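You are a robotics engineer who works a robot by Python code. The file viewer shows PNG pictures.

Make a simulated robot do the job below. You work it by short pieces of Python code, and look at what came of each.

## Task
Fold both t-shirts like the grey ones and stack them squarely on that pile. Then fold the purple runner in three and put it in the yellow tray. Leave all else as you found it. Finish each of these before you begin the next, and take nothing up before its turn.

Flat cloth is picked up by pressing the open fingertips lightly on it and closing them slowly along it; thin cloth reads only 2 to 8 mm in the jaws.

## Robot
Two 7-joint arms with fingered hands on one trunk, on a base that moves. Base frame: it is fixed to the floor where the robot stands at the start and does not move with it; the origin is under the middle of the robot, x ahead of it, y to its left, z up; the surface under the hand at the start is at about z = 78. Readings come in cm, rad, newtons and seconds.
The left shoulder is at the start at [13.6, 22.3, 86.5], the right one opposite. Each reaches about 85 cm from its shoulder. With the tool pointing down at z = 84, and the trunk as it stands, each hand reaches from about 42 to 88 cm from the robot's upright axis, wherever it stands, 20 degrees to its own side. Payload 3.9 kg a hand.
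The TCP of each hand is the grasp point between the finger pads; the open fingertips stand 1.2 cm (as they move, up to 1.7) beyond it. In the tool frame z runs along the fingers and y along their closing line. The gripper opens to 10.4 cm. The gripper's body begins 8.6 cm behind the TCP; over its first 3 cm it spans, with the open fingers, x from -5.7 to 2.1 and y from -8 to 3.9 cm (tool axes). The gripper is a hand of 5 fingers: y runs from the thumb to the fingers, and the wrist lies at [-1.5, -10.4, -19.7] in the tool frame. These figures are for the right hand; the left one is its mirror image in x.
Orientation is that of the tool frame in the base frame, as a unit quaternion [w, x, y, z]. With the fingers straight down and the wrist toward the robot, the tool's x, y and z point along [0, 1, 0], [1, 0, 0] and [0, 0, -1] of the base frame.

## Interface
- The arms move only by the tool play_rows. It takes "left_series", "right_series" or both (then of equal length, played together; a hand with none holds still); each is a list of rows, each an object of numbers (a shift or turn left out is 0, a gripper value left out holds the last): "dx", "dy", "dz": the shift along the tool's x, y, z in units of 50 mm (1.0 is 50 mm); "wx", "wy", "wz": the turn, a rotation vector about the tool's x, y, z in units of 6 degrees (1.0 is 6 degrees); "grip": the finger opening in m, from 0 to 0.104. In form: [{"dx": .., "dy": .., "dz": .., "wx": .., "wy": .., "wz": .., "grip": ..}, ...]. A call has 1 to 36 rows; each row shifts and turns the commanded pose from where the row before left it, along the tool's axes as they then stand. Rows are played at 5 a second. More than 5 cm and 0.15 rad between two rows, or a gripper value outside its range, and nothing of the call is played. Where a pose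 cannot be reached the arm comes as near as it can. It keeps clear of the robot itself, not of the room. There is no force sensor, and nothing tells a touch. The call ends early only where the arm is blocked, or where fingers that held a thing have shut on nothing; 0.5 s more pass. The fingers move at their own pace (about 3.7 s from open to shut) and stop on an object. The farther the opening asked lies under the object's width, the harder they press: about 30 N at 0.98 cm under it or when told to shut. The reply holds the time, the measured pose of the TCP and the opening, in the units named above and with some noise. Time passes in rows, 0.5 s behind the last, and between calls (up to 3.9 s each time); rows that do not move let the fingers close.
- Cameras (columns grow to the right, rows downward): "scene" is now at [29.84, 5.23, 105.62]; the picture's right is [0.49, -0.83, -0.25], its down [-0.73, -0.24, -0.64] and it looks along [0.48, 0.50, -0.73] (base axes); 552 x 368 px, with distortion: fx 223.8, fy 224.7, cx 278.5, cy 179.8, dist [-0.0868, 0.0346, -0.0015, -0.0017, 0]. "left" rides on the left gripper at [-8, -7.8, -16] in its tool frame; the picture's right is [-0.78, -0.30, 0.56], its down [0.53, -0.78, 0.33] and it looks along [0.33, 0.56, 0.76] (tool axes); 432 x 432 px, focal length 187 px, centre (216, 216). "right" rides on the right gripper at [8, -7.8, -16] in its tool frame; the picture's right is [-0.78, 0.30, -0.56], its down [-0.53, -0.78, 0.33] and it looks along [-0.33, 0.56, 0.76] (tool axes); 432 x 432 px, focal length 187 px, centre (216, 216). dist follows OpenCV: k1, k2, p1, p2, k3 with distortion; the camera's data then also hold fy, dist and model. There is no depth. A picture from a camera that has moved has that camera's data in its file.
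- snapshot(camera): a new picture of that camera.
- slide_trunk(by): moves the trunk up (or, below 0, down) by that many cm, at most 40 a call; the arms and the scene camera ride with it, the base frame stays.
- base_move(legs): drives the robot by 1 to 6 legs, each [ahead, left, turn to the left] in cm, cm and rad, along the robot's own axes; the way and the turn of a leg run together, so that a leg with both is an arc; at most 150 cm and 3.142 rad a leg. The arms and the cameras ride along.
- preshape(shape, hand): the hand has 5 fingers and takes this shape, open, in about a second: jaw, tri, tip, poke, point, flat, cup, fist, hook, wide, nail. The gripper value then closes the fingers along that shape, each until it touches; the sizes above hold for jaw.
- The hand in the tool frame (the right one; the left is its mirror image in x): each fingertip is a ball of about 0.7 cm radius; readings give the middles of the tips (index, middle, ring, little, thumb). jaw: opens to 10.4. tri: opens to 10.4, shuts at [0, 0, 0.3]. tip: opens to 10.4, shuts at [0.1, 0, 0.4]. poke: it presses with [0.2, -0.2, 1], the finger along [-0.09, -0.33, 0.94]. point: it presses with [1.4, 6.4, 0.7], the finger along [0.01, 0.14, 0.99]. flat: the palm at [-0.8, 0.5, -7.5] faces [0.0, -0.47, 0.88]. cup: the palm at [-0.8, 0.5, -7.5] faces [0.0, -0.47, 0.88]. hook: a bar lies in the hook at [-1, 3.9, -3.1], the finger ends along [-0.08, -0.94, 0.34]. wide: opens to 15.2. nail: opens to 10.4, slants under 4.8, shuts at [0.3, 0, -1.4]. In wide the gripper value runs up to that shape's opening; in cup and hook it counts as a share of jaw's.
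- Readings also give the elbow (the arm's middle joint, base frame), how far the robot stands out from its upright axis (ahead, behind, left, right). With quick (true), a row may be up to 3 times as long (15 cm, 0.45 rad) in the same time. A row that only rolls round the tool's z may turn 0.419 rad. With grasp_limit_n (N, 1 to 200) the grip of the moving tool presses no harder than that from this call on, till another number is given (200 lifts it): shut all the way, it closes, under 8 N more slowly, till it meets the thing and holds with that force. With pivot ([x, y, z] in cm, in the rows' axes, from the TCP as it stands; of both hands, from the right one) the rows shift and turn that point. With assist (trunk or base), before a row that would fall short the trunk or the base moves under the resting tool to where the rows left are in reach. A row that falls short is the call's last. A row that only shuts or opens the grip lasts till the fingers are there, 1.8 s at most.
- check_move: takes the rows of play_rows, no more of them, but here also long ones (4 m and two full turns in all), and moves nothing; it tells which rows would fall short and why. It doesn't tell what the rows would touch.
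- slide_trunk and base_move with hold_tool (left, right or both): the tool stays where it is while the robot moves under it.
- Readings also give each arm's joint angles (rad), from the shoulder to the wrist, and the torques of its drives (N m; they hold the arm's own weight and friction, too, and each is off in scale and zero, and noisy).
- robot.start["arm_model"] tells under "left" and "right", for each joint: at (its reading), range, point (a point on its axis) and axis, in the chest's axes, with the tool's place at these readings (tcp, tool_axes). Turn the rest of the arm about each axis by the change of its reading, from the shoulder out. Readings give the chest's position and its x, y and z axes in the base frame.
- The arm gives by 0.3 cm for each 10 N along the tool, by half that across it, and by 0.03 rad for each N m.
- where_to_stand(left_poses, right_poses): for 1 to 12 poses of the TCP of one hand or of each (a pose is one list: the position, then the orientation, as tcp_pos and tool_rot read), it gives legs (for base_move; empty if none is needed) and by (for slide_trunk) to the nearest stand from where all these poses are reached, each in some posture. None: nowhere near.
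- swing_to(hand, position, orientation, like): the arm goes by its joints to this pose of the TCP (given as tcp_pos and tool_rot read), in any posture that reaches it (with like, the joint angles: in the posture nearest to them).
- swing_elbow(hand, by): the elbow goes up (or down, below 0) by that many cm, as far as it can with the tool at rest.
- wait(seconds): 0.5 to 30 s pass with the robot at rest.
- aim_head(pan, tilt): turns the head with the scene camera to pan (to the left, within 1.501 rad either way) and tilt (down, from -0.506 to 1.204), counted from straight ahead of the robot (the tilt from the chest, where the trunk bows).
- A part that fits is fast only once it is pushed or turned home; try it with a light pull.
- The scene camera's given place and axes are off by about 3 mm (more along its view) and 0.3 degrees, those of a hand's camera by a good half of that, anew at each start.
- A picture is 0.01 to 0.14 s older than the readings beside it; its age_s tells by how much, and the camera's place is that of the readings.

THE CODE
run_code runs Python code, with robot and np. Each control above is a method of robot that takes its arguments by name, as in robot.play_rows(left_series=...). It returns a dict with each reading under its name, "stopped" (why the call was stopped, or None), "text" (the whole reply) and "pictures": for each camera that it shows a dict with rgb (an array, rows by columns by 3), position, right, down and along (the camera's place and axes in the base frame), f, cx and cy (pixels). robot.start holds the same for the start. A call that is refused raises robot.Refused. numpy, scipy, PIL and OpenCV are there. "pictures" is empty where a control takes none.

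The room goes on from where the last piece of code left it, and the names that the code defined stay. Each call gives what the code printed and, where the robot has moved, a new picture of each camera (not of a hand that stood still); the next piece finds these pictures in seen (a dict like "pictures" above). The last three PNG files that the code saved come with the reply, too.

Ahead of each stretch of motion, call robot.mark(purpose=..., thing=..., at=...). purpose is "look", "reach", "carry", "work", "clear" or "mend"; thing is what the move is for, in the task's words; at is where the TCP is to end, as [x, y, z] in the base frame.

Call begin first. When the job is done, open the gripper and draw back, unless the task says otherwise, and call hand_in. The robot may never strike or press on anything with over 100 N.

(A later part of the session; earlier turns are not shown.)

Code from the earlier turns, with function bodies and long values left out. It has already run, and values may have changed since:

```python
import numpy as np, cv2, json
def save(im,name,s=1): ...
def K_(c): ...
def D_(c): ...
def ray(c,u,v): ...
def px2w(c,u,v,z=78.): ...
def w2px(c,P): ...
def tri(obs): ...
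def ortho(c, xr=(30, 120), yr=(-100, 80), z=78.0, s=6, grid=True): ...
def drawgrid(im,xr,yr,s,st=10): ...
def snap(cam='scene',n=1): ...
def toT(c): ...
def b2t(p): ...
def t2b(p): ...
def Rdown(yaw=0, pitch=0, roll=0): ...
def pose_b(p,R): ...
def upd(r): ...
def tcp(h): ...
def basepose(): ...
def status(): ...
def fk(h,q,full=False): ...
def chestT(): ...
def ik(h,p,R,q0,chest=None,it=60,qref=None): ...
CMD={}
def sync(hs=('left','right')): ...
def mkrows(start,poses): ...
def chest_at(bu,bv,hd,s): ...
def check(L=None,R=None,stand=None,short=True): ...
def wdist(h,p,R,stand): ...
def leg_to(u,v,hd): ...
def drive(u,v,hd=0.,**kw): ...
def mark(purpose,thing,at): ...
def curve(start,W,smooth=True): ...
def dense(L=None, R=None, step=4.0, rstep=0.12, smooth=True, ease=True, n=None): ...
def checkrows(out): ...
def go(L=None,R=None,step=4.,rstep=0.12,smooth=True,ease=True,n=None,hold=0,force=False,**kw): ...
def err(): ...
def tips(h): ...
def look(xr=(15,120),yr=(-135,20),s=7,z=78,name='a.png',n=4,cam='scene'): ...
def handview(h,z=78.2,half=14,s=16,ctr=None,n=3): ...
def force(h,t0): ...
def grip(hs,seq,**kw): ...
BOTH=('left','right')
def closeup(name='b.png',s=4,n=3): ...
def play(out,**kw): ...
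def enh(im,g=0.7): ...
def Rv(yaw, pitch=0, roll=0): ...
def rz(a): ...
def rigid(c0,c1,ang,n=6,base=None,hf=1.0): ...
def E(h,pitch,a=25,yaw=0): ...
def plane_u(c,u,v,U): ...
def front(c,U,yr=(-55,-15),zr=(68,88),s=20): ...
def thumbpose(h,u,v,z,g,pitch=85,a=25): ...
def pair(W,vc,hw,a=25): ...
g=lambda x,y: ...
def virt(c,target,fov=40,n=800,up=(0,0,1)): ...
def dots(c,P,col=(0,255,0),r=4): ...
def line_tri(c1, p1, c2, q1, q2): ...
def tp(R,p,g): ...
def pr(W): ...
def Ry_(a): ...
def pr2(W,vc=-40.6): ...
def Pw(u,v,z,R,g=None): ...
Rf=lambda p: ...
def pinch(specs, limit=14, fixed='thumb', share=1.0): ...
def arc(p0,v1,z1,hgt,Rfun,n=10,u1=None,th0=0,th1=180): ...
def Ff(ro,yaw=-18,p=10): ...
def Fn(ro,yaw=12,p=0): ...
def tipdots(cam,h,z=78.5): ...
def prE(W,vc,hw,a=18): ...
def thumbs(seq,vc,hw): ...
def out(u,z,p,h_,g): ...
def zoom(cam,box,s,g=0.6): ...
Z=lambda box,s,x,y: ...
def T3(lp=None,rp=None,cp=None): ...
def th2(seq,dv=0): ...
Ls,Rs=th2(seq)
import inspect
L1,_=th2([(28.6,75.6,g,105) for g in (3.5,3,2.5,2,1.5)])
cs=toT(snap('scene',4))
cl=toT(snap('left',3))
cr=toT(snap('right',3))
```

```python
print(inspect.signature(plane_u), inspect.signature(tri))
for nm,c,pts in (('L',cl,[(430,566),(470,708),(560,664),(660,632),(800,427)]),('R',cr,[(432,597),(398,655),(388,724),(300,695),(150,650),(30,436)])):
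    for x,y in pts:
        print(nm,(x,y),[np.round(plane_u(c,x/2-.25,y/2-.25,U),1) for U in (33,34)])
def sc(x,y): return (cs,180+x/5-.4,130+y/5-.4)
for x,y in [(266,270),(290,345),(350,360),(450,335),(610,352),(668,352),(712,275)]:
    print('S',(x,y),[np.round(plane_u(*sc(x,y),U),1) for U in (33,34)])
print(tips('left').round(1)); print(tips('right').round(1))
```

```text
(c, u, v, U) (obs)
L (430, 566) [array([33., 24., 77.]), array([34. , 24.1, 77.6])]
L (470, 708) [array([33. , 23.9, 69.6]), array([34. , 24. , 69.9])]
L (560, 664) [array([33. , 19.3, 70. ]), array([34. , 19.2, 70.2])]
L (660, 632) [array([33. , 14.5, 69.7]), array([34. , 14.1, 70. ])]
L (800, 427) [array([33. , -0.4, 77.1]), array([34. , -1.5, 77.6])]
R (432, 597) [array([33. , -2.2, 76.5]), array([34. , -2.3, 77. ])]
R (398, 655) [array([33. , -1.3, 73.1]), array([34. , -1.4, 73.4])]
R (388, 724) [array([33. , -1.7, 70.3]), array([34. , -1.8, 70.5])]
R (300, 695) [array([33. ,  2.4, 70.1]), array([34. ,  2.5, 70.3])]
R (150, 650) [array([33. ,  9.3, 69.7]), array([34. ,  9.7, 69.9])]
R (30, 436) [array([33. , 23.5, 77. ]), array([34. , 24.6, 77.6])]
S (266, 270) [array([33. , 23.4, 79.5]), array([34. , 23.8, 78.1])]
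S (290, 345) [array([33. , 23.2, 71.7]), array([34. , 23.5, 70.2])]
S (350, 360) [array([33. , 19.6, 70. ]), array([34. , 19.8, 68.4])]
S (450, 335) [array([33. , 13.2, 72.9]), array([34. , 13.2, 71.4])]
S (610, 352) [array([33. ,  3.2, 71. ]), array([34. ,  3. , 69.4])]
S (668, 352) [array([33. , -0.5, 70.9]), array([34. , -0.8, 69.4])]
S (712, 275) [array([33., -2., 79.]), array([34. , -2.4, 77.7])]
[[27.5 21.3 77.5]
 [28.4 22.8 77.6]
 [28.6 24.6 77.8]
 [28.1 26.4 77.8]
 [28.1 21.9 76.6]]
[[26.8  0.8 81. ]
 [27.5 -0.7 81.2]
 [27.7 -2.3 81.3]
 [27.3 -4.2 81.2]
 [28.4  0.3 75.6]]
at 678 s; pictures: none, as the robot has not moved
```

```python
vL,vR=20.7,1.5
P=np.array([(28.6,75.6),(29,73.2),(29.8,70.8),(31,69),(32.6,68.3),(34.2,68.3),(35.3,68.4)])
d=np.r_[0,np.cumsum(np.linalg.norm(np.diff(P,axis=0),axis=1))]
N=17; s=np.linspace(0,d[-1],N+1)[1:]
U=np.interp(s,d,P[:,0]);Z=np.interp(s,d,P[:,1])
gl=np.minimum(10,np.linspace(1.2,10.2,N)); gr=np.minimum(10,np.linspace(4.3,10.6,N))
fr=np.minimum(1,np.arange(1,N+1)/8)
A=[thumbpose('left',u,21.9+(vL-21.9)*f,z,g,105) for u,z,g,f in zip(U,Z,gl,fr)]
B=[thumbpose('right',u,0.2+(vR-0.2)*f,z,g,105) for u,z,g,f in zip(U,Z,gr,fr)]
seq=[(35.3,68.7,10),(35.3,69.5,9.6),(35.2,70.4,9.1),(35.0,71.2,8.6),(34.6,71.9,8.1),(34.0,72.5,7.6),(33.4,73.0,7.1),(32.8,73.4,6.6),(32.3,73.8,6.1),(31.9,74.0,5.6),(31.6,74.2,5.1),(31.4,74.3,4.6),(31.3,74.4,4.1)]+[(31.3,74.4,g) for g in (3.6,3.1,2.6,2.1,1.5)]
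A2,B2=th2([(u,z,g,105) for u,z,g in seq])
print(check(A+A2,B+B2))
mark('mend','purple runner',A2[-1][0])
go(A,B,n=N,ease=False,smooth=False)
status(); print(tips('left').round(1)[[0,2,4]],tips('right').round(1)[[0,2,4]])
cl=toT(snap('left',3)); cr=toT(snap('right',3))
save(enh(cl['rgb']),'b.png',2); save(enh(cr['rgb']),'c.png',2)
```

```text
every row is in reach
t 681.9 stopped None base [-1.7826e+01  1.0672e+01  7.0000e-03] chest [-17.4  10.4 110.1] bow 6.3 trunk [-21.6, 17.5] out [54.0, 41.0, 31.0, 30.0] head [-0.002, 0.798]
left [33.32 20.85 73.91] z [ 0.88 -0.42  0.23] y [-0.26 -0.    0.97] grip 9.87 elbow [-4. 35. 78.] q [ 0.35  0.1  -0.37  0.76 -0.    1.52  0.11]
right [33.49  1.48 74.03] z [0.87 0.42 0.24] y [-0.26  0.    0.96] grip 10.04 elbow [ -4. -13.  78.] q [ 0.36  0.07 -0.36  0.74 -0.02  1.52  0.09]
[[31.9 20.2 79.3]
 [33.  23.4 79.7]
 [35.  20.8 68.3]] [[32.1  2.2 79.4]
 [33.2 -1.1 79.9]
 [35.2  1.6 68.5]]
at 682 s; pictures: scene, right, left, b.png, c.png
```

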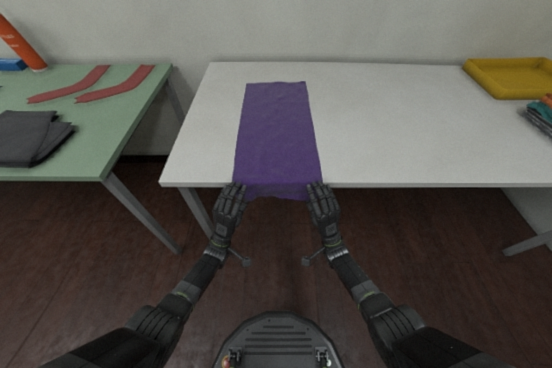

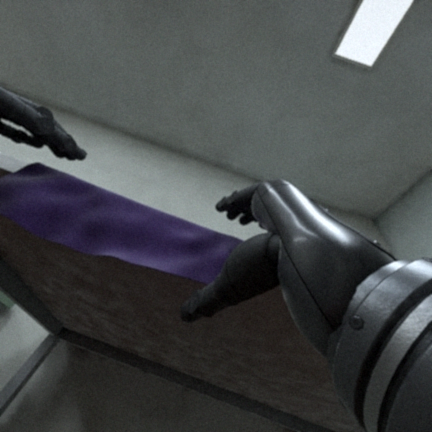

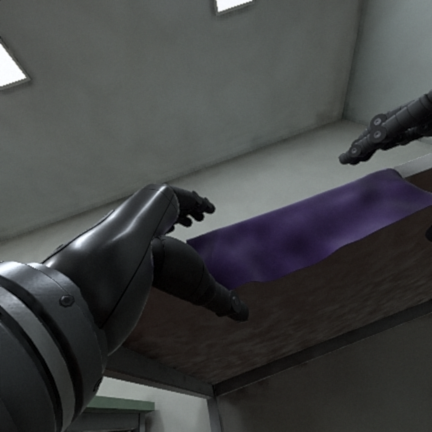

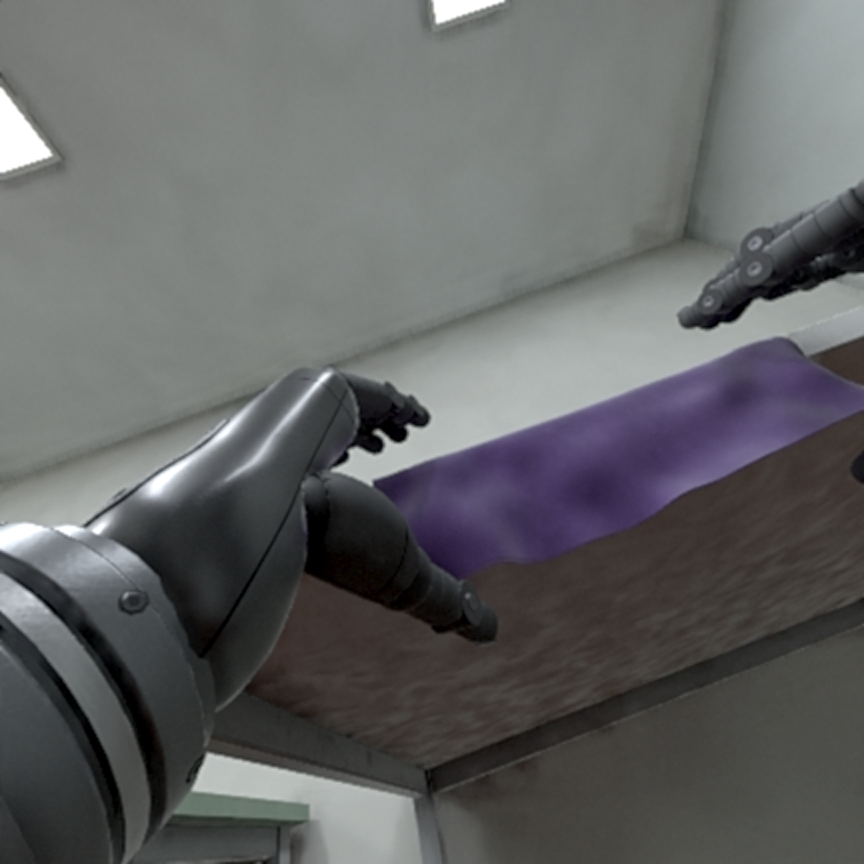

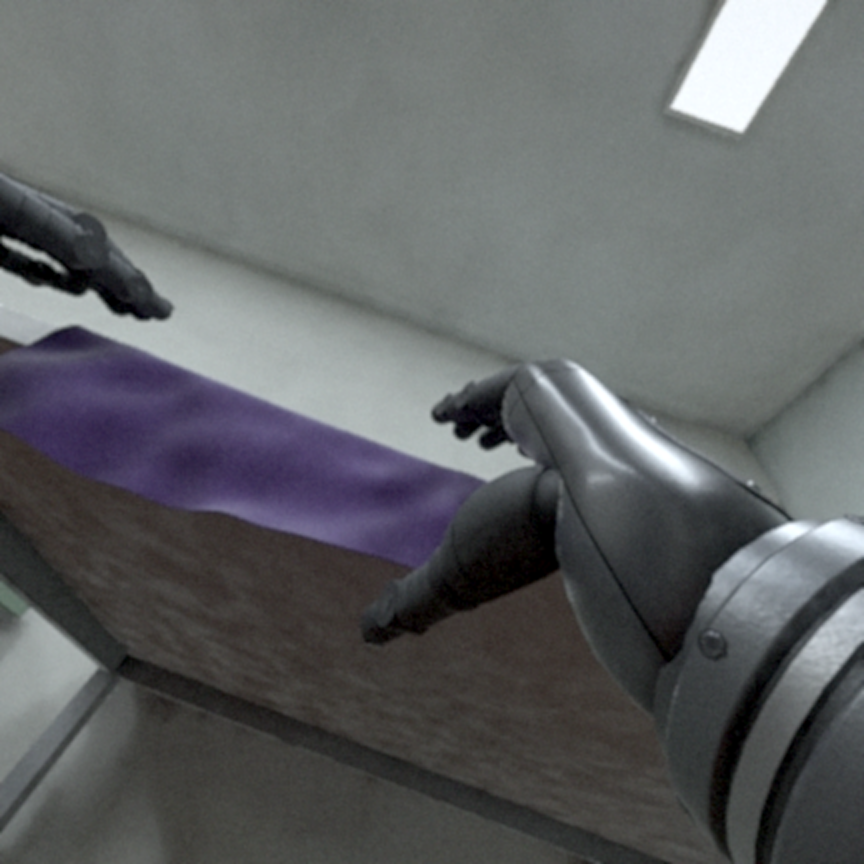

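```python
seq=[(35.9,68.8,10),(36.5,69.3,10),(36.6,70.1,9.6),(36.3,70.9,9.1),(35.6,71.5,8.6),(34.8,72.1,8.1),(34.0,72.6,7.6),(33.3,73.1,7.1),(32.7,73.5,6.6),(32.2,73.8,6.1),(31.8,74.1,5.6),(31.6,74.2,5.1),(31.5,74.3,4.6)]+[(31.5,74.3,g) for g in (4.1,3.6,3.1,2.6,2.1,1.5)]
A2,B2=th2([(u,z,g,105) for u,z,g in seq])
t=check(A2,B2);print(t)
if t.startswith('every row'):
    go(A2,B2,n=len(A2),ease=False,smooth=False,grasp_limit_n=12)
    grip(BOTH,[0,0],grasp_limit_n=12)
    status()
    cs=toT(snap('scene',4)); cl=toT(snap('left',3)); cr=toT(snap('right',3))
    save(enh(cs['rgb'][130:260,180:380]),'a.png',5); save(enh(cl['rgb']),'b.png',2); save(enh(cr['rgb']),'c.png',2)
```

```text
every row is in reach
t 688.4 stopped None base [-1.7822e+01  1.0681e+01  7.0000e-03] chest [-17.5  10.4 110.1] bow 6.3 trunk [-21.6, 17.5] out [51.0, 41.0, 33.0, 32.0] head [-0.002, 0.798]
left [30.59 20.84 75.74] z [ 0.88 -0.42  0.23] y [-0.26 -0.    0.97] grip 0.0 elbow [-8. 37. 77.] q [ 0.22  0.14 -0.36  1.01 -0.    1.4   0.09]
right [30.67  1.45 75.82] z [0.88 0.42 0.24] y [-0.26 -0.    0.97] grip 0.0 elbow [ -8. -15.  77.] q [ 0.22  0.11 -0.36  1.   -0.02  1.4   0.08]
at 688 s; pictures: scene, right, left, a.png, b.png, c.png
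```

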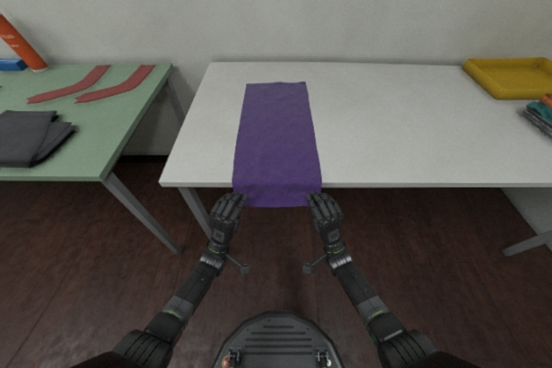

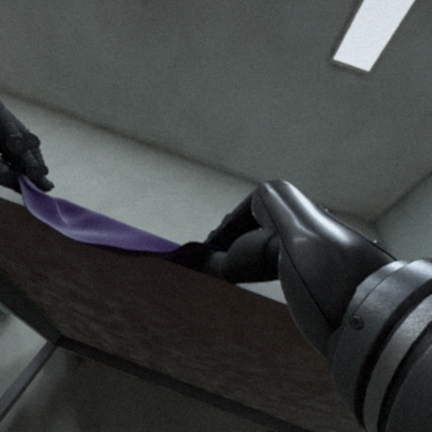

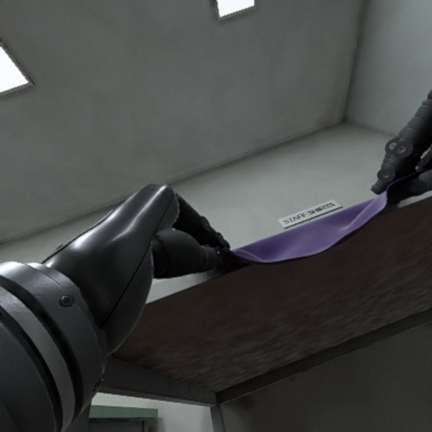

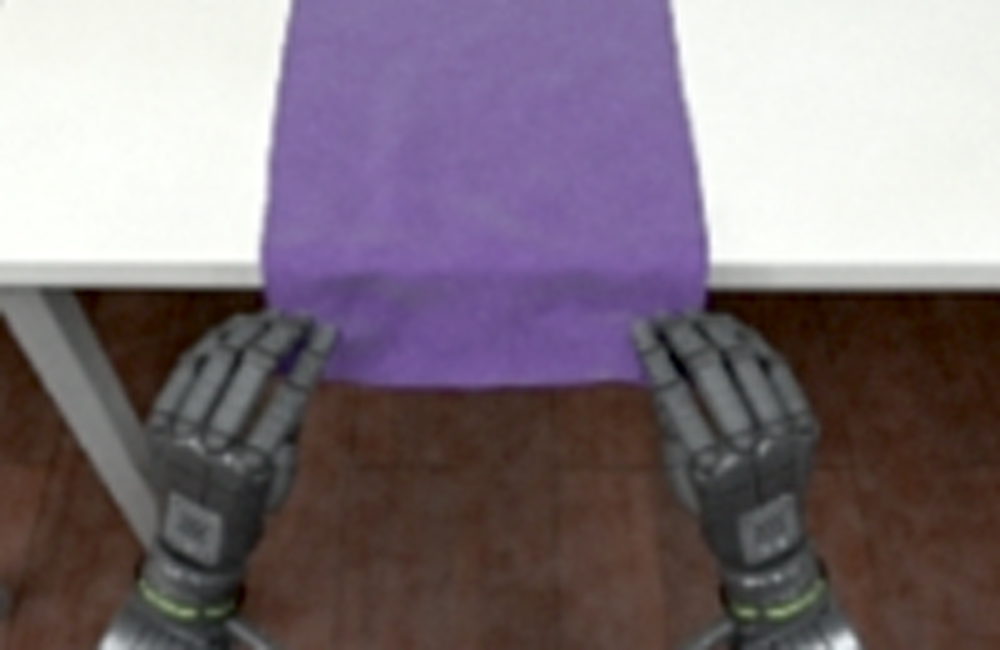

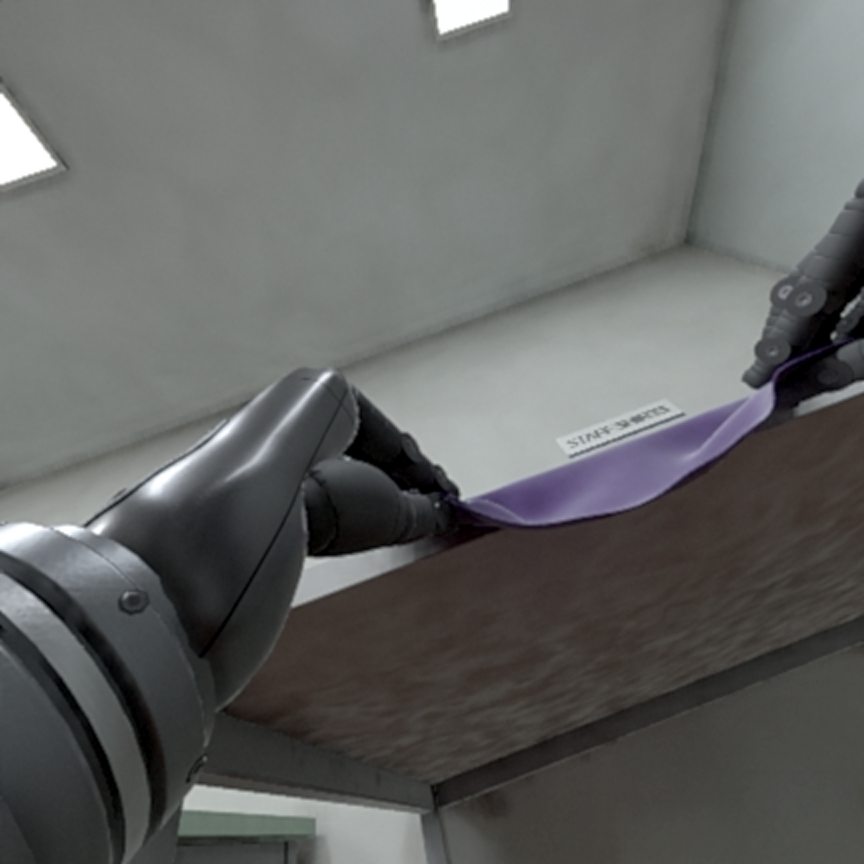

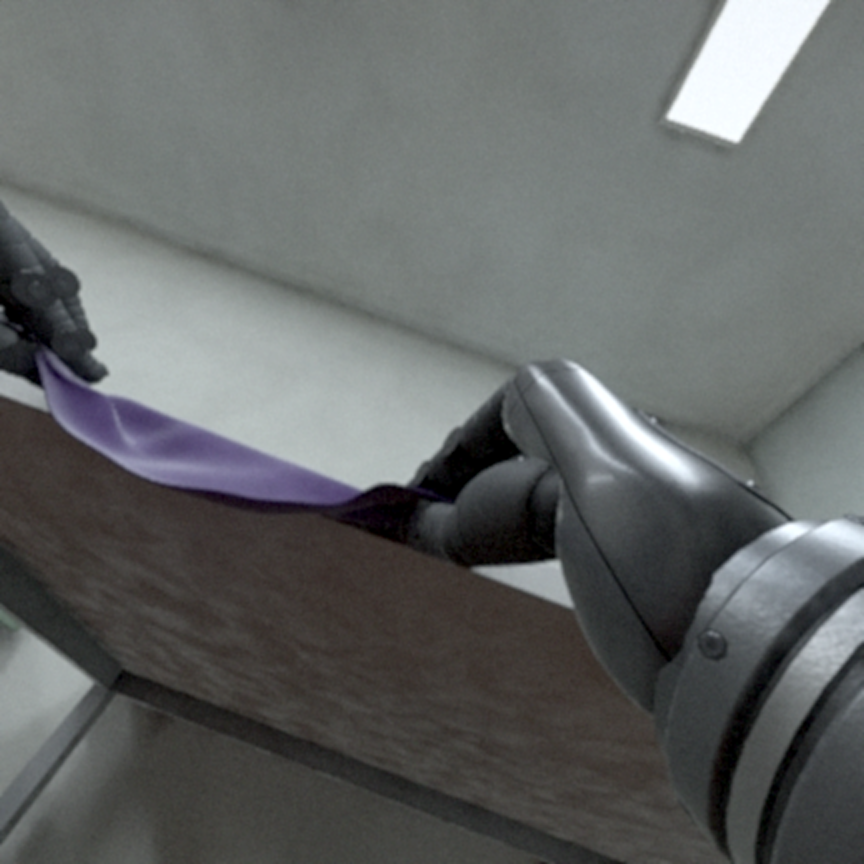

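```python
print(CMD['left'][0],CMD['right'][0])
vc=(CMD['left'][0][1]+CMD['right'][0][1])/2; hw=(CMD['left'][0][1]-CMD['right'][0][1])/2
L,R=prE([(30.7,78.5,98),(31.3,81.5,80),(32.8,85,45),(35.5,88,5)],vc,hw+0.1,25)
mark('work','purple runner',L[-1][0])
print(check(L,R))
go(L,R,step=2.0)
status()
cs=toT(snap('scene',4)); cl=toT(snap('left',3)); cr=toT(snap('right',3))
save(enh(cs['rgb'][60:260,170:390]),'a.png',5); save(enh(cl['rgb']),'b.png',2); save(enh(cr['rgb']),'c.png',2)
```

```text
[30.87997396 20.80565457 75.7385426 ] [30.87997396  1.39434543 75.7385426 ]
every row is in reach
t 692.7 stopped None base [-1.7826e+01  1.0672e+01  7.0000e-03] chest [-17.3  10.4 110. ] bow 6.4 trunk [-21.6, 17.5] out [57.0, 41.0, 35.0, 36.0] head [-0.002, 0.798]
left [35.24 20.93 88.04] z [ 0.08 -0.42 -0.9 ] y [1.   0.   0.09] grip 0.0 elbow [ 4. 39. 83.] q [ 0.62  0.22 -0.23  2.01  0.47 -1.59  0.6 ]
right [35.28  1.35 88.07] z [ 0.08  0.42 -0.9 ] y [ 1.   -0.    0.09] grip 0.0 elbow [  4. -19.  83.] q [ 0.64  0.23 -0.29  2.01  0.46 -1.57  0.66]
at 693 s; pictures: scene, right, left, a.png, b.png, c.png
```

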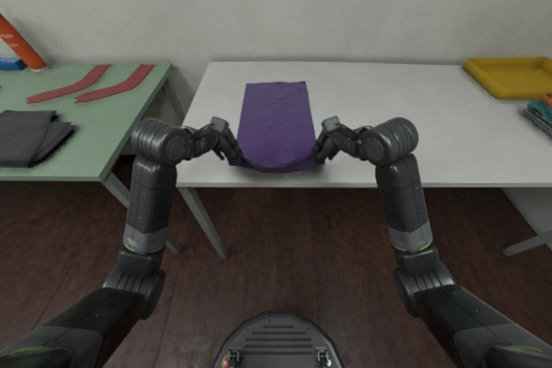

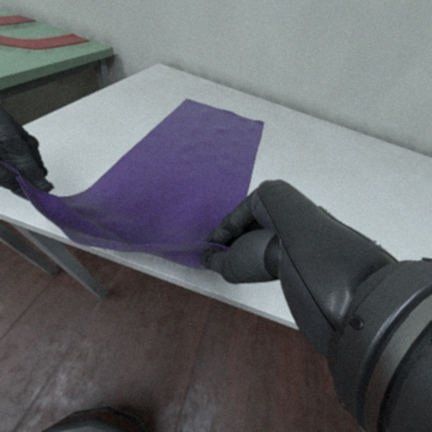

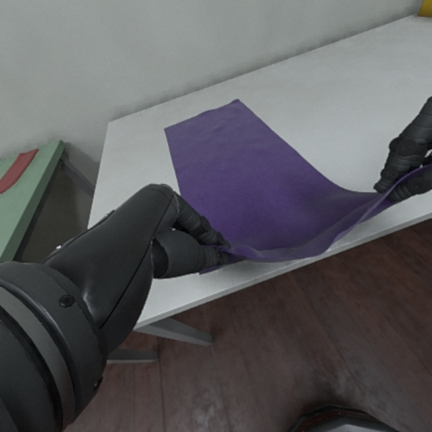

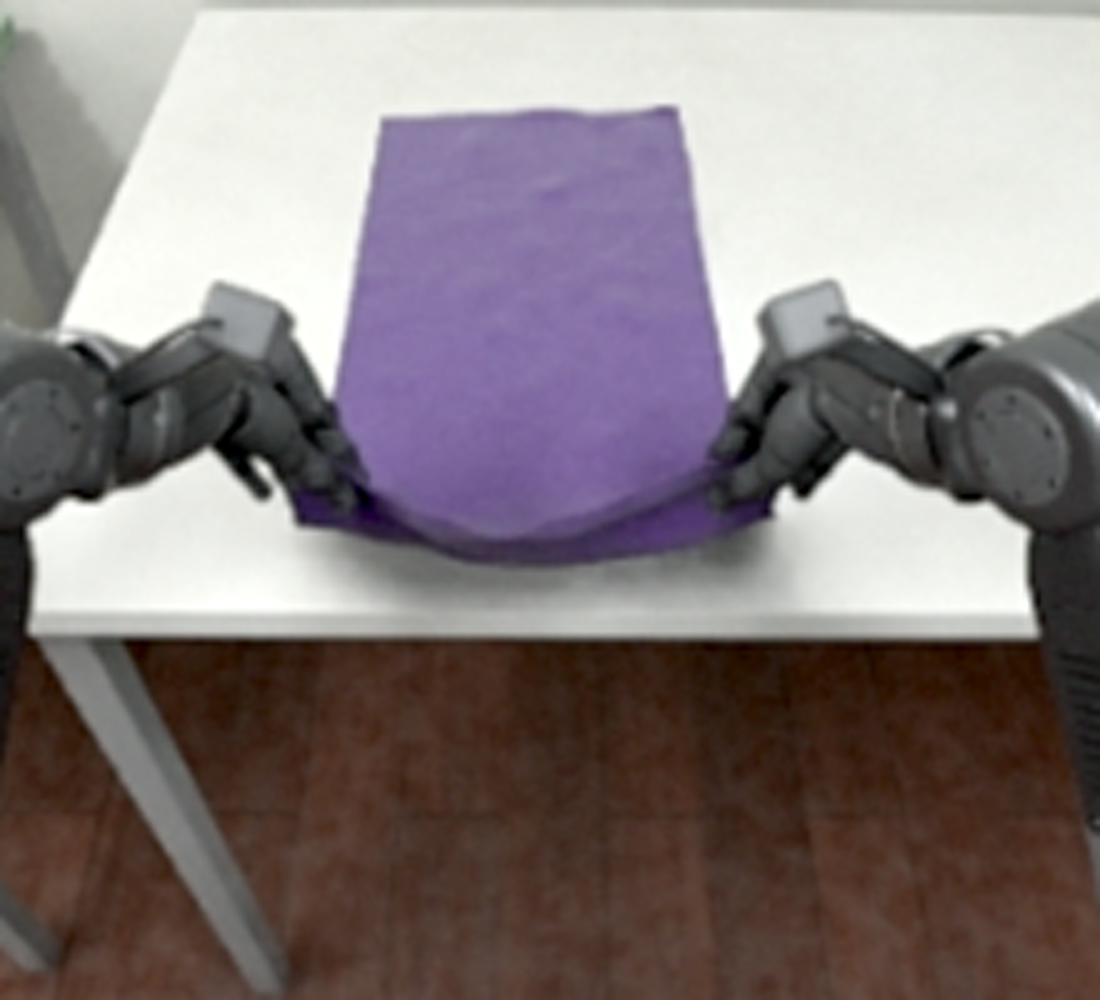

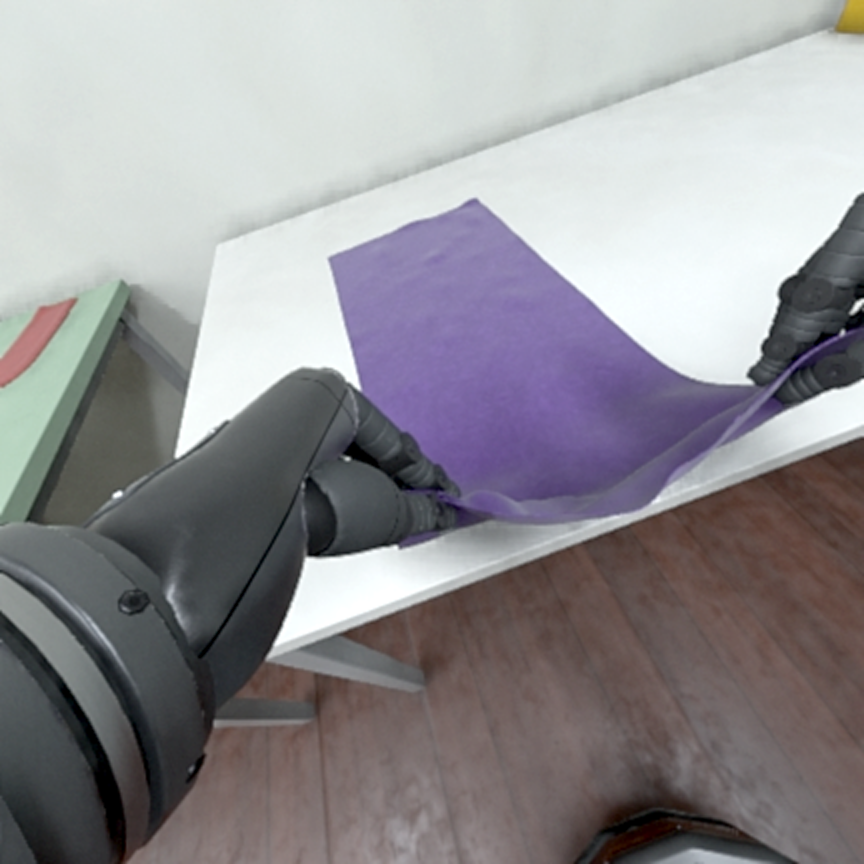

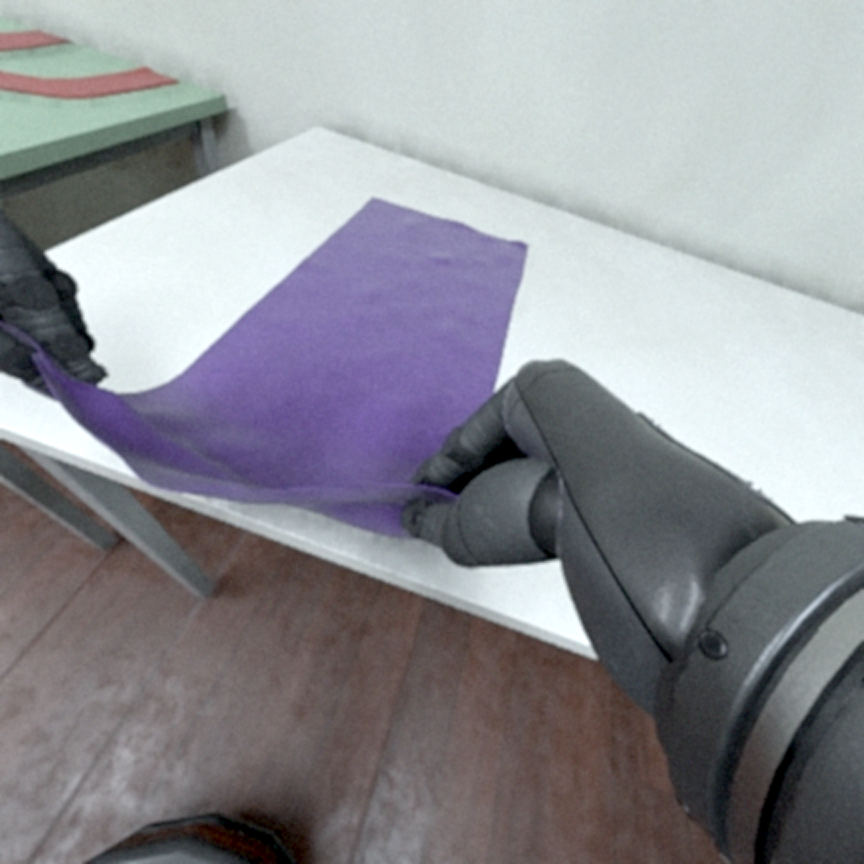

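```python
for s in (21.6,28,34):
  for bu in (10,14):
    for p in (-40,-55):
        # path as it would be after the ride
        du=bu+17.8
        L,R=prE([(62,87,-10),(64.5,84,p*0.7),(66,81,p)],vc,hw+0.4,25)
        print(s,bu,p,check(L,R,stand=(bu,10.7,0,s))[:260])
print(robot.start['arm_model']['left'].keys() if isinstance(robot.start['arm_model']['left'],dict) else '')
am=robot.start['arm_model']['left']
print(am)
```

```text
21.6 10 -40 every row is in reach
21.6 10 -55 every row is in reach
21.6 14 -40 every row is in reach
21.6 14 -55 every row is in reach
28 10 -40 every row is in reach
28 10 -55 left hand would fall short: row 3 (row 3: the arm is stretched; short by 0.6 cm and 0.052 rad; the last pose is in reach with the trunk moved by -10.0 cm; with assist the robot looks for a place from which the rows are in reach) | right hand would fall short: 
28 14 -40 every row is in reach
28 14 -55 every row is in reach
34 10 -40 every row is in reach
34 10 -55 left hand would fall short: row 3 (row 3: the arm is stretched; short by 1.5 cm and 0.122 rad; the last pose is in reach with the trunk moved by -10.0 cm; with assist the robot looks for a place from which the rows are in reach) | right hand would fall short: 
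34 14 -40 every row is in reach
34 14 -55 every row is in reach
dict_keys(['at', 'range', 'point', 'axis', 'slides', 'tcp', 'tool_axes'])
{'at': [2.69915, 1.43745, -1.32069, 1.91271, 1.6633, -1.82125, 0.48695], 'range': [[-1.15192, 2.96706], [-0.40143, 2.56563], [-2.56563, 2.56563], [0.03491, 2.51327], [-2.86234, 2.86234], [-2.00713, 2.00713], [-3.00197, 3.00197]], 'point': [[3.71, 15.22, 0.0], [3.7, 22.17, 0.0], [4.25, 31.91, 1.2], [5.9, 54.37, 5.94], [7.63, 51.75, 15.31], [10.82, 42.41, 33.34], [15.76, 42.42, 30.92]], 'axis': [[0.0007, -1.0, -0.0014], [-0.905, -0.0012, 0.4254], [-0.0558, -0.991, -0.1217], [0.9812, -0.0319, -0.1902], [-0.1552, 0.4547, -0.877], [-0.2046, -0.8833, -0.4217], [-0.8979, -0.0022, 0.4403]], 'slides': [False, False, False, False, False, False, False], 'tcp': [29.06, 40.96, 20.47], 'tool_axes': [[-0.0016, 1.0, 0.0018], [0.892, 0.0006, 0.4521], [0.4521, 0.0023, -0.892]]}
at 693 s; pictures: scene
```

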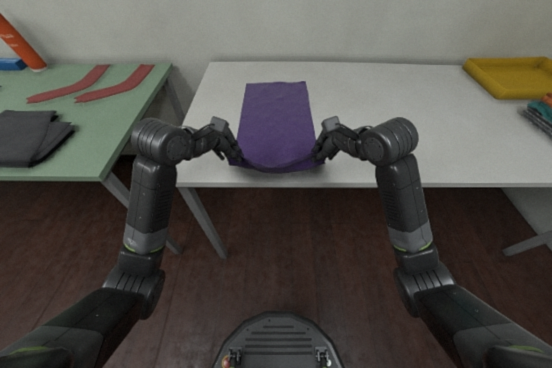

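```python
hw2=hw+0.4
L,R=prE([(37.8,88.8,-5),(40,89,-15)],vc,hw2,25)
mark('work','purple runner',(61,vc+hw2,89))
go(L,R,step=2.0)
status()
zl=min(robot_last_elbows) if False else None
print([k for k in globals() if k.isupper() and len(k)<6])
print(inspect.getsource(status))
```

```text
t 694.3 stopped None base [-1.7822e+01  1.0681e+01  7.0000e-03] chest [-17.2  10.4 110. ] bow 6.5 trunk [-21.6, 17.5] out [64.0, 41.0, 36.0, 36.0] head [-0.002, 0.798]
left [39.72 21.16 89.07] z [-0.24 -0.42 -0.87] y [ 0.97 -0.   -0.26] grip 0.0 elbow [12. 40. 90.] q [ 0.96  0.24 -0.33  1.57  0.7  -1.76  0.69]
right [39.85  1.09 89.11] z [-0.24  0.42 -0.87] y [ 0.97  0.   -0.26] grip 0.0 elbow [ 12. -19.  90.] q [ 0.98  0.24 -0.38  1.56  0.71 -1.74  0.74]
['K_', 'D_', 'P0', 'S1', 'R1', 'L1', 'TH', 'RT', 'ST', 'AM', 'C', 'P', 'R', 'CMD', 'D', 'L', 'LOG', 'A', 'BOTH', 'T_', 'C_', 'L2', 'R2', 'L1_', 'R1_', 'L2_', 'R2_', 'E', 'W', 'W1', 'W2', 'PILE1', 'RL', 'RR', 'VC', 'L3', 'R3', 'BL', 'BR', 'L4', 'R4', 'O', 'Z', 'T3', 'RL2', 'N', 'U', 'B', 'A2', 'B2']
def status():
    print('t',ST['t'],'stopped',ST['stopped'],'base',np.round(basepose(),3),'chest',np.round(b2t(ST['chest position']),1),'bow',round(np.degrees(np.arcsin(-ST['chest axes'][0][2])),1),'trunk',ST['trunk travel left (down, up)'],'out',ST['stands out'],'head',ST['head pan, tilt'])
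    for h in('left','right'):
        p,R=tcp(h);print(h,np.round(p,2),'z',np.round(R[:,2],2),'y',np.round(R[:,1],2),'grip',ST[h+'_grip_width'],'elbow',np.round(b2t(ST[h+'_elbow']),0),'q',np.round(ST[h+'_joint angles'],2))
at 694 s; pictures: scene, right, left
```

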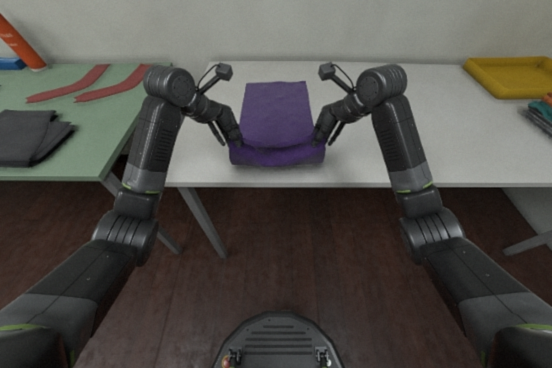

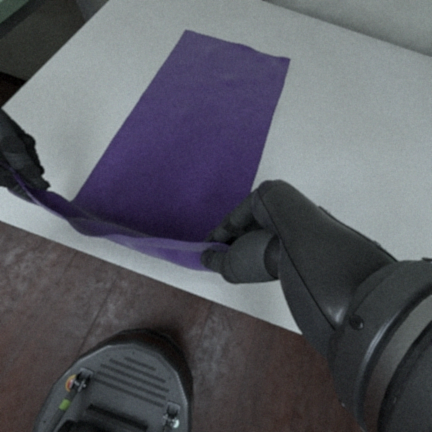

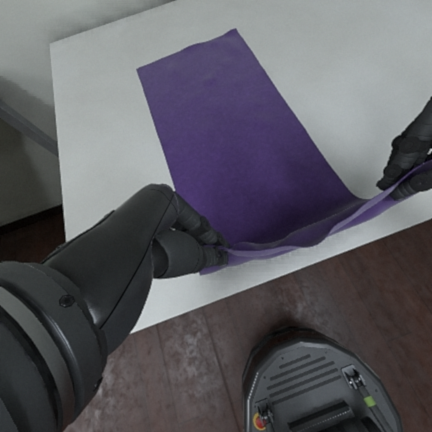

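```python
drive(1.9,10.85,0.007)
status()
cs=look((30,110),(-20,45),s=10,name='a.png')
cl=toT(snap('left',3)); cr=toT(snap('right',3))
save(enh(cl['rgb']),'b.png',2); save(enh(cr['rgb']),'c.png',2)
```

```text
t 696.8 stopped None base [ 2.2950e+00  1.0475e+01 -5.0000e-03] chest [  2.7  10.4 110. ] bow 6.5 trunk [-21.6, 17.6] out [64.0, 41.0, 36.0, 36.0] head [-0.002, 0.798]
left [59.76 20.93 89.08] z [-0.24 -0.42 -0.87] y [ 0.97 -0.01 -0.26] grip 0.0 elbow [32. 40. 90.] q [ 0.96  0.24 -0.33  1.57  0.69 -1.76  0.69]
right [59.77  0.85 89.12] z [-0.23  0.43 -0.87] y [ 0.97 -0.   -0.26] grip 0.0 elbow [ 32. -19.  90.] q [ 0.98  0.24 -0.38  1.56  0.71 -1.74  0.74]
at 697 s; pictures: scene, right, left, a.png, b.png, c.png
```

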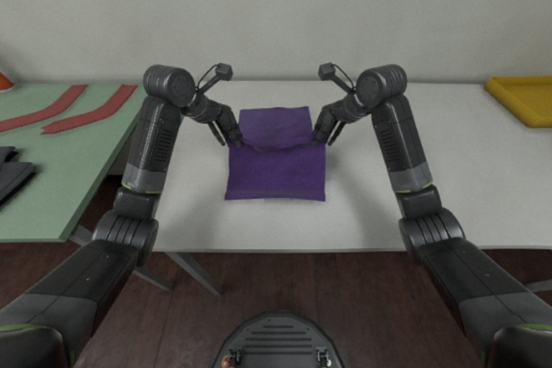

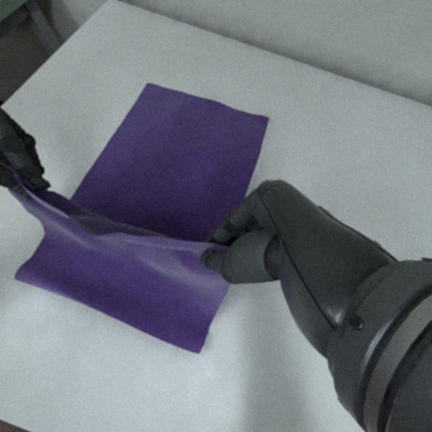

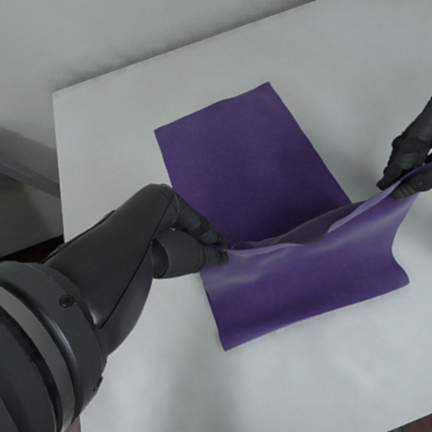

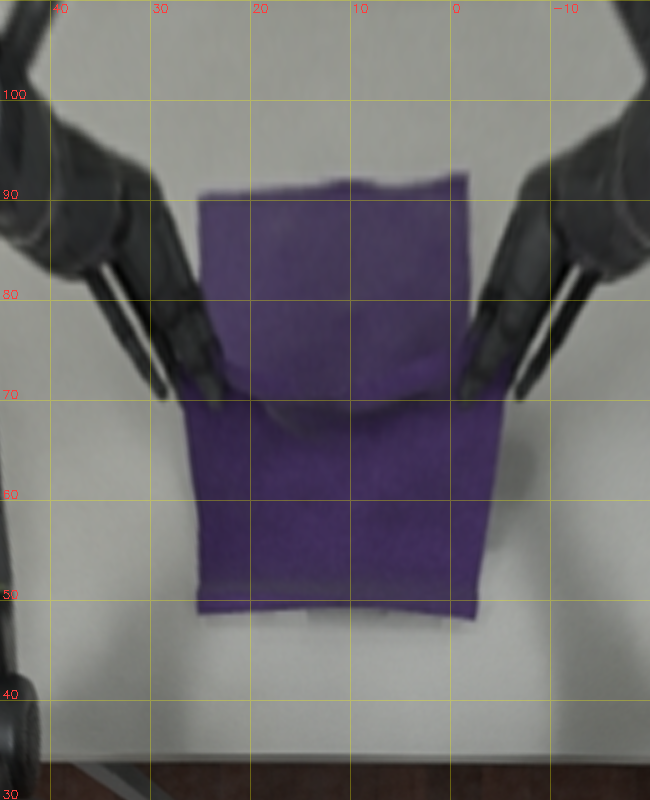

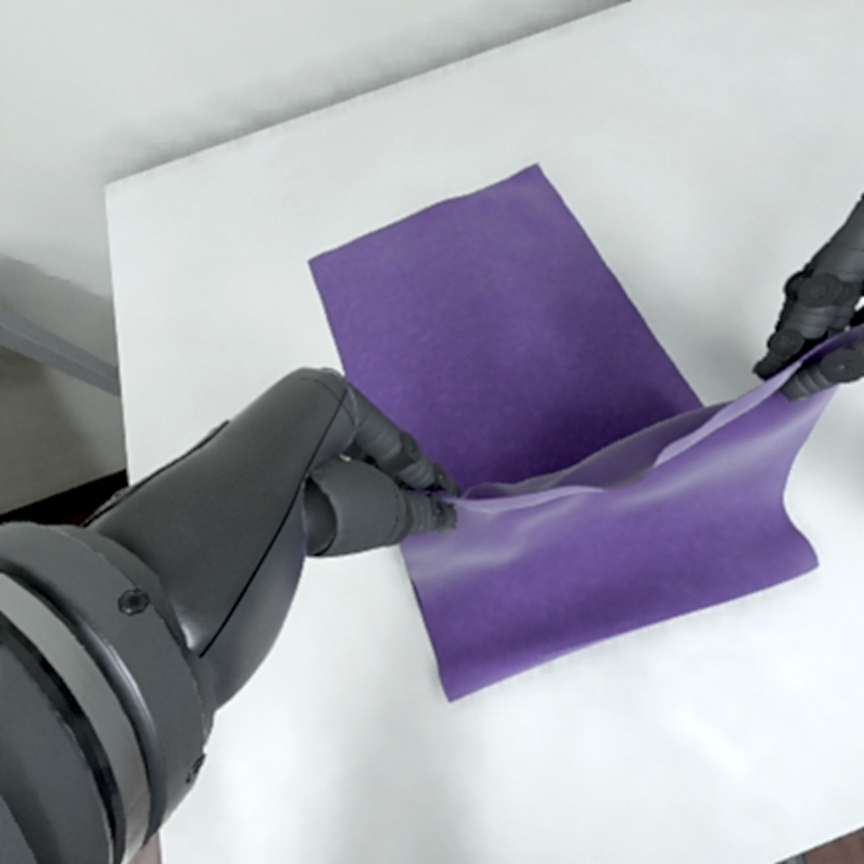

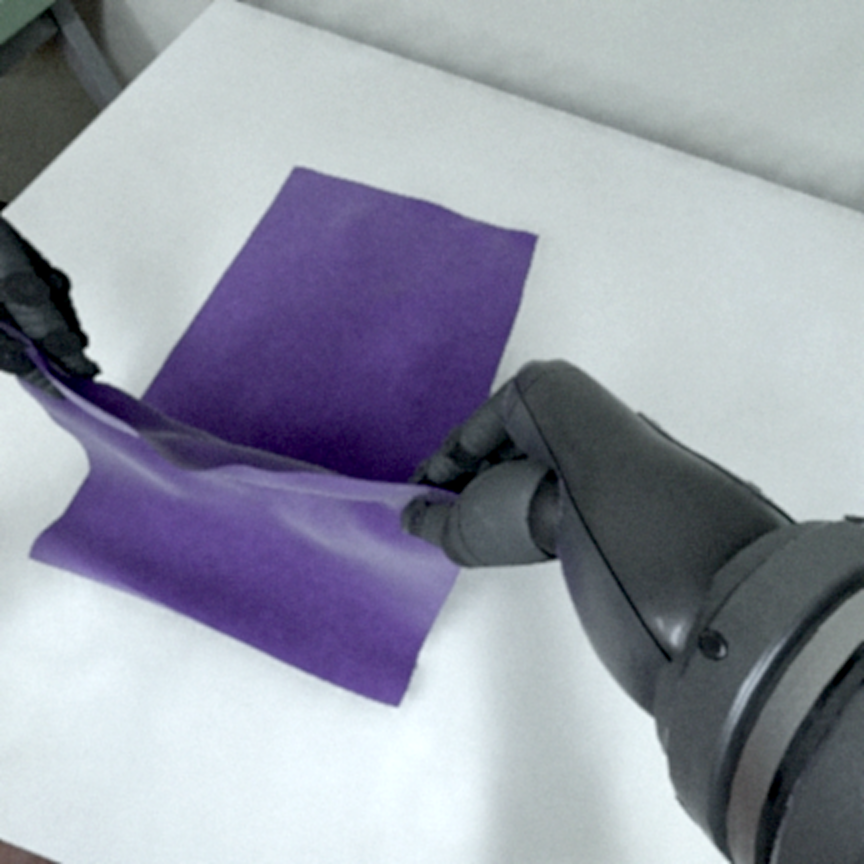

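```python
def t2(a,b,s=2): return tri([(cl,a[0]/s-.25,a[1]/s-.25),(cr,b[0]/s-.25,b[1]/s-.25)])
for nm,a,b in (('crease L',(450,702),(30,556)),('crease R',(818,566),(400,706)),('far L',(309,261),(296,167)),('far R',(538,164),(538,235))):
    print(nm,t2(a,b))
save(enh(cs['rgb'][90:220,200:350]),'a.png',7)
save(enh(cl['rgb'][150:300,180:432]),'b.png',4); save(enh(cr['rgb'][150:300,0:252]),'c.png',4)
for p in (-35,-42,-48):
    L,R=prE([(62.3,85.5,p*0.65),(64,82,p*0.9),(64.3,80.5,p)],11.2,hw2,25)
    print(p,check(L,R))
```

```text
crease L (array([48.5084673 , 25.06739799, 78.49002065]), [array([0. , 0.2]), array([ 0.1, -0.1])])
crease R (array([47.77181939, -2.6700894 , 77.73963171]), [array([0.4, 0.5]), array([ 0.2, -0.5])])
far L (array([90.11777433, 25.33959722, 77.96578607]), [array([-0.2, -0.6]), array([-0. ,  0.6])])
far R (array([91.94899731, -1.41878846, 78.27563981]), [array([-0.1, -1. ]), array([-0.4,  0.9])])
-35 every row is in reach
-42 every row is in reach
-48 left hand would fall short: row 3 (row 3: the arm is stretched; short by 0.8 cm and 0.035 rad; the last pose is in reach with the trunk moved by -15.0 cm; with assist the robot looks for a place from which the rows are in reach) | right hand would fall short: row 3 (row 3: the arm is stretched; short by 1.0 cm and 0.052 rad; the last pose is in reach with the trunk moved by -15.0 cm; with assist the robot looks for a place from which the rows are in reach)
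at 697 s; pictures: scene, a.png, b.png, c.png
```

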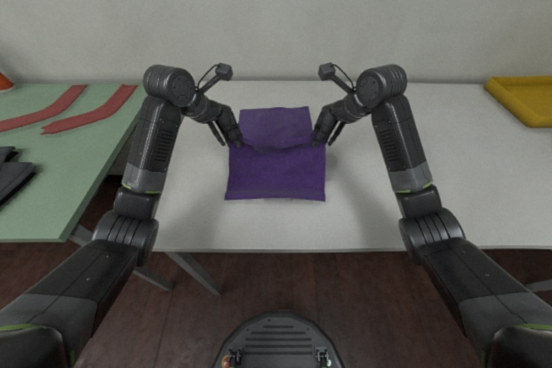

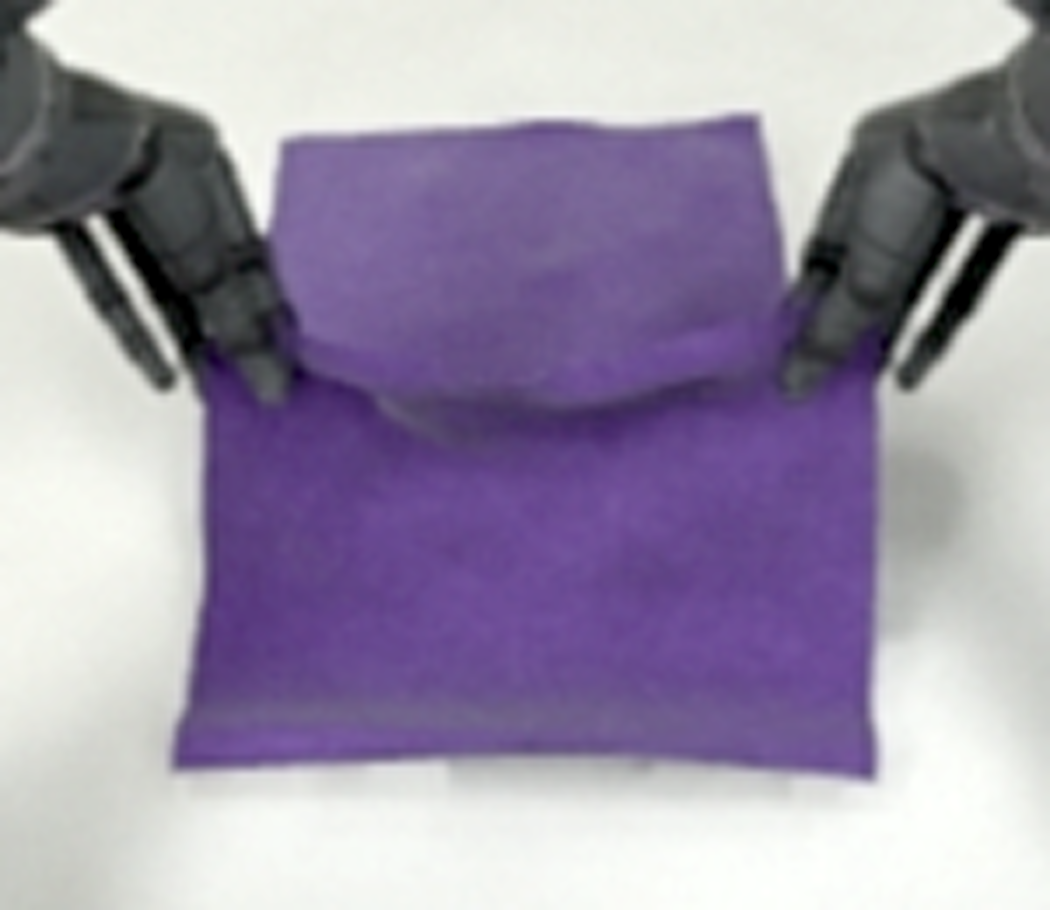

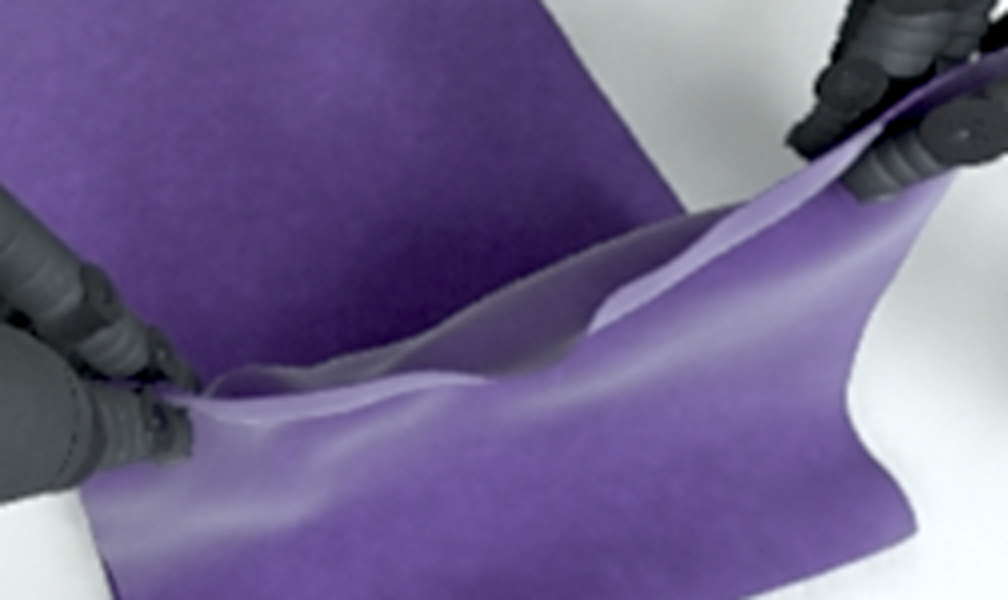

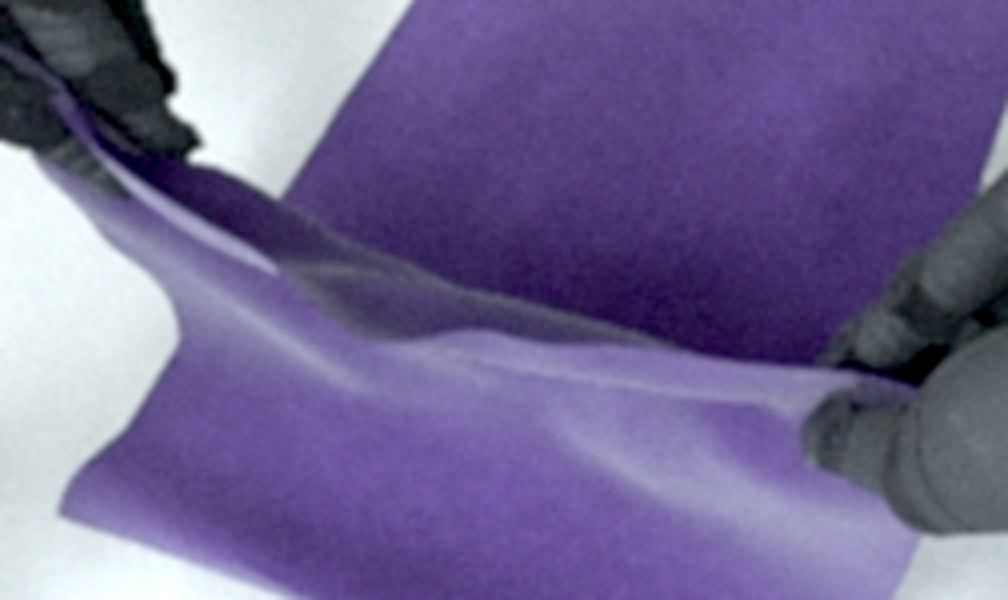

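```python
def sc(x,y): return (cs,200+x/7-.43,90+y/7-.43)
for x,y in [(205,400),(200,350),(878,400),(880,340)]:
    print((x,y),np.round(plane_u(*sc(x,y),59.7),1))
print(tri([sc(205,400),(cl,180+82/4-.4,150+485/4-.4)]))
print(np.round(px2w(*sc(272,230),78),1),np.round(px2w(*sc(783,270),78),1))
```

```text
(205, 400) [59.7 23.8 87.3]
(200, 350) [59.7 23.5 89.9]
(878, 400) [59.7 -2.6 87.2]
(880, 340) [59.7 -2.2 90.3]
(array([58.72321064, 23.48501686, 88.24391603]), [array([-0.1,  0. ]), array([ 0.1, -0.1])])
[82.2 24.9 78. ] [78.8 -1.8 78. ]
at 697 s; pictures: none, as the robot has not moved
```

```python
L,R=prE([(62.3,85.5,-28),(64,82.3,-38),(64.4,80.9,-42)],11.6,10.4,25)
L[0]=Pw(62.3,21.5,85.5,L[0][1]);R[0]=Pw(62.3,1.05,85.5,R[0][1])
mark('work','purple runner',L[-1][0])
go(L,R,step=1.6)
status()
cs=look((30,110),(-20,45),s=10,name='a.png')
cl=toT(snap('left',3)); cr=toT(snap('right',3))
save(enh(cl['rgb']),'b.png',2); save(enh(cr['rgb']),'c.png',2)
```

```text
t 699.7 stopped None base [ 2.2950e+00  1.0475e+01 -5.0000e-03] chest [  2.9  10.4 110. ] bow 6.6 trunk [-21.6, 17.6] out [71.0, 41.0, 32.0, 31.0] head [-0.002, 0.798]
left [64.33 21.93 80.93] z [-0.6  -0.42 -0.68] y [ 0.74  0.   -0.67] grip 0.0 elbow [38. 35. 99.] q [ 1.32  0.11 -0.5   0.54  0.85 -1.65  0.47]
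right [64.33  1.19 80.91] z [-0.61  0.42 -0.68] y [ 0.75  0.   -0.67] grip 0.0 elbow [ 38. -13. 100.] q [ 1.35  0.08 -0.61  0.5   0.95 -1.61  0.5 ]
at 700 s; pictures: scene, right, left, a.png, b.png, c.png
```

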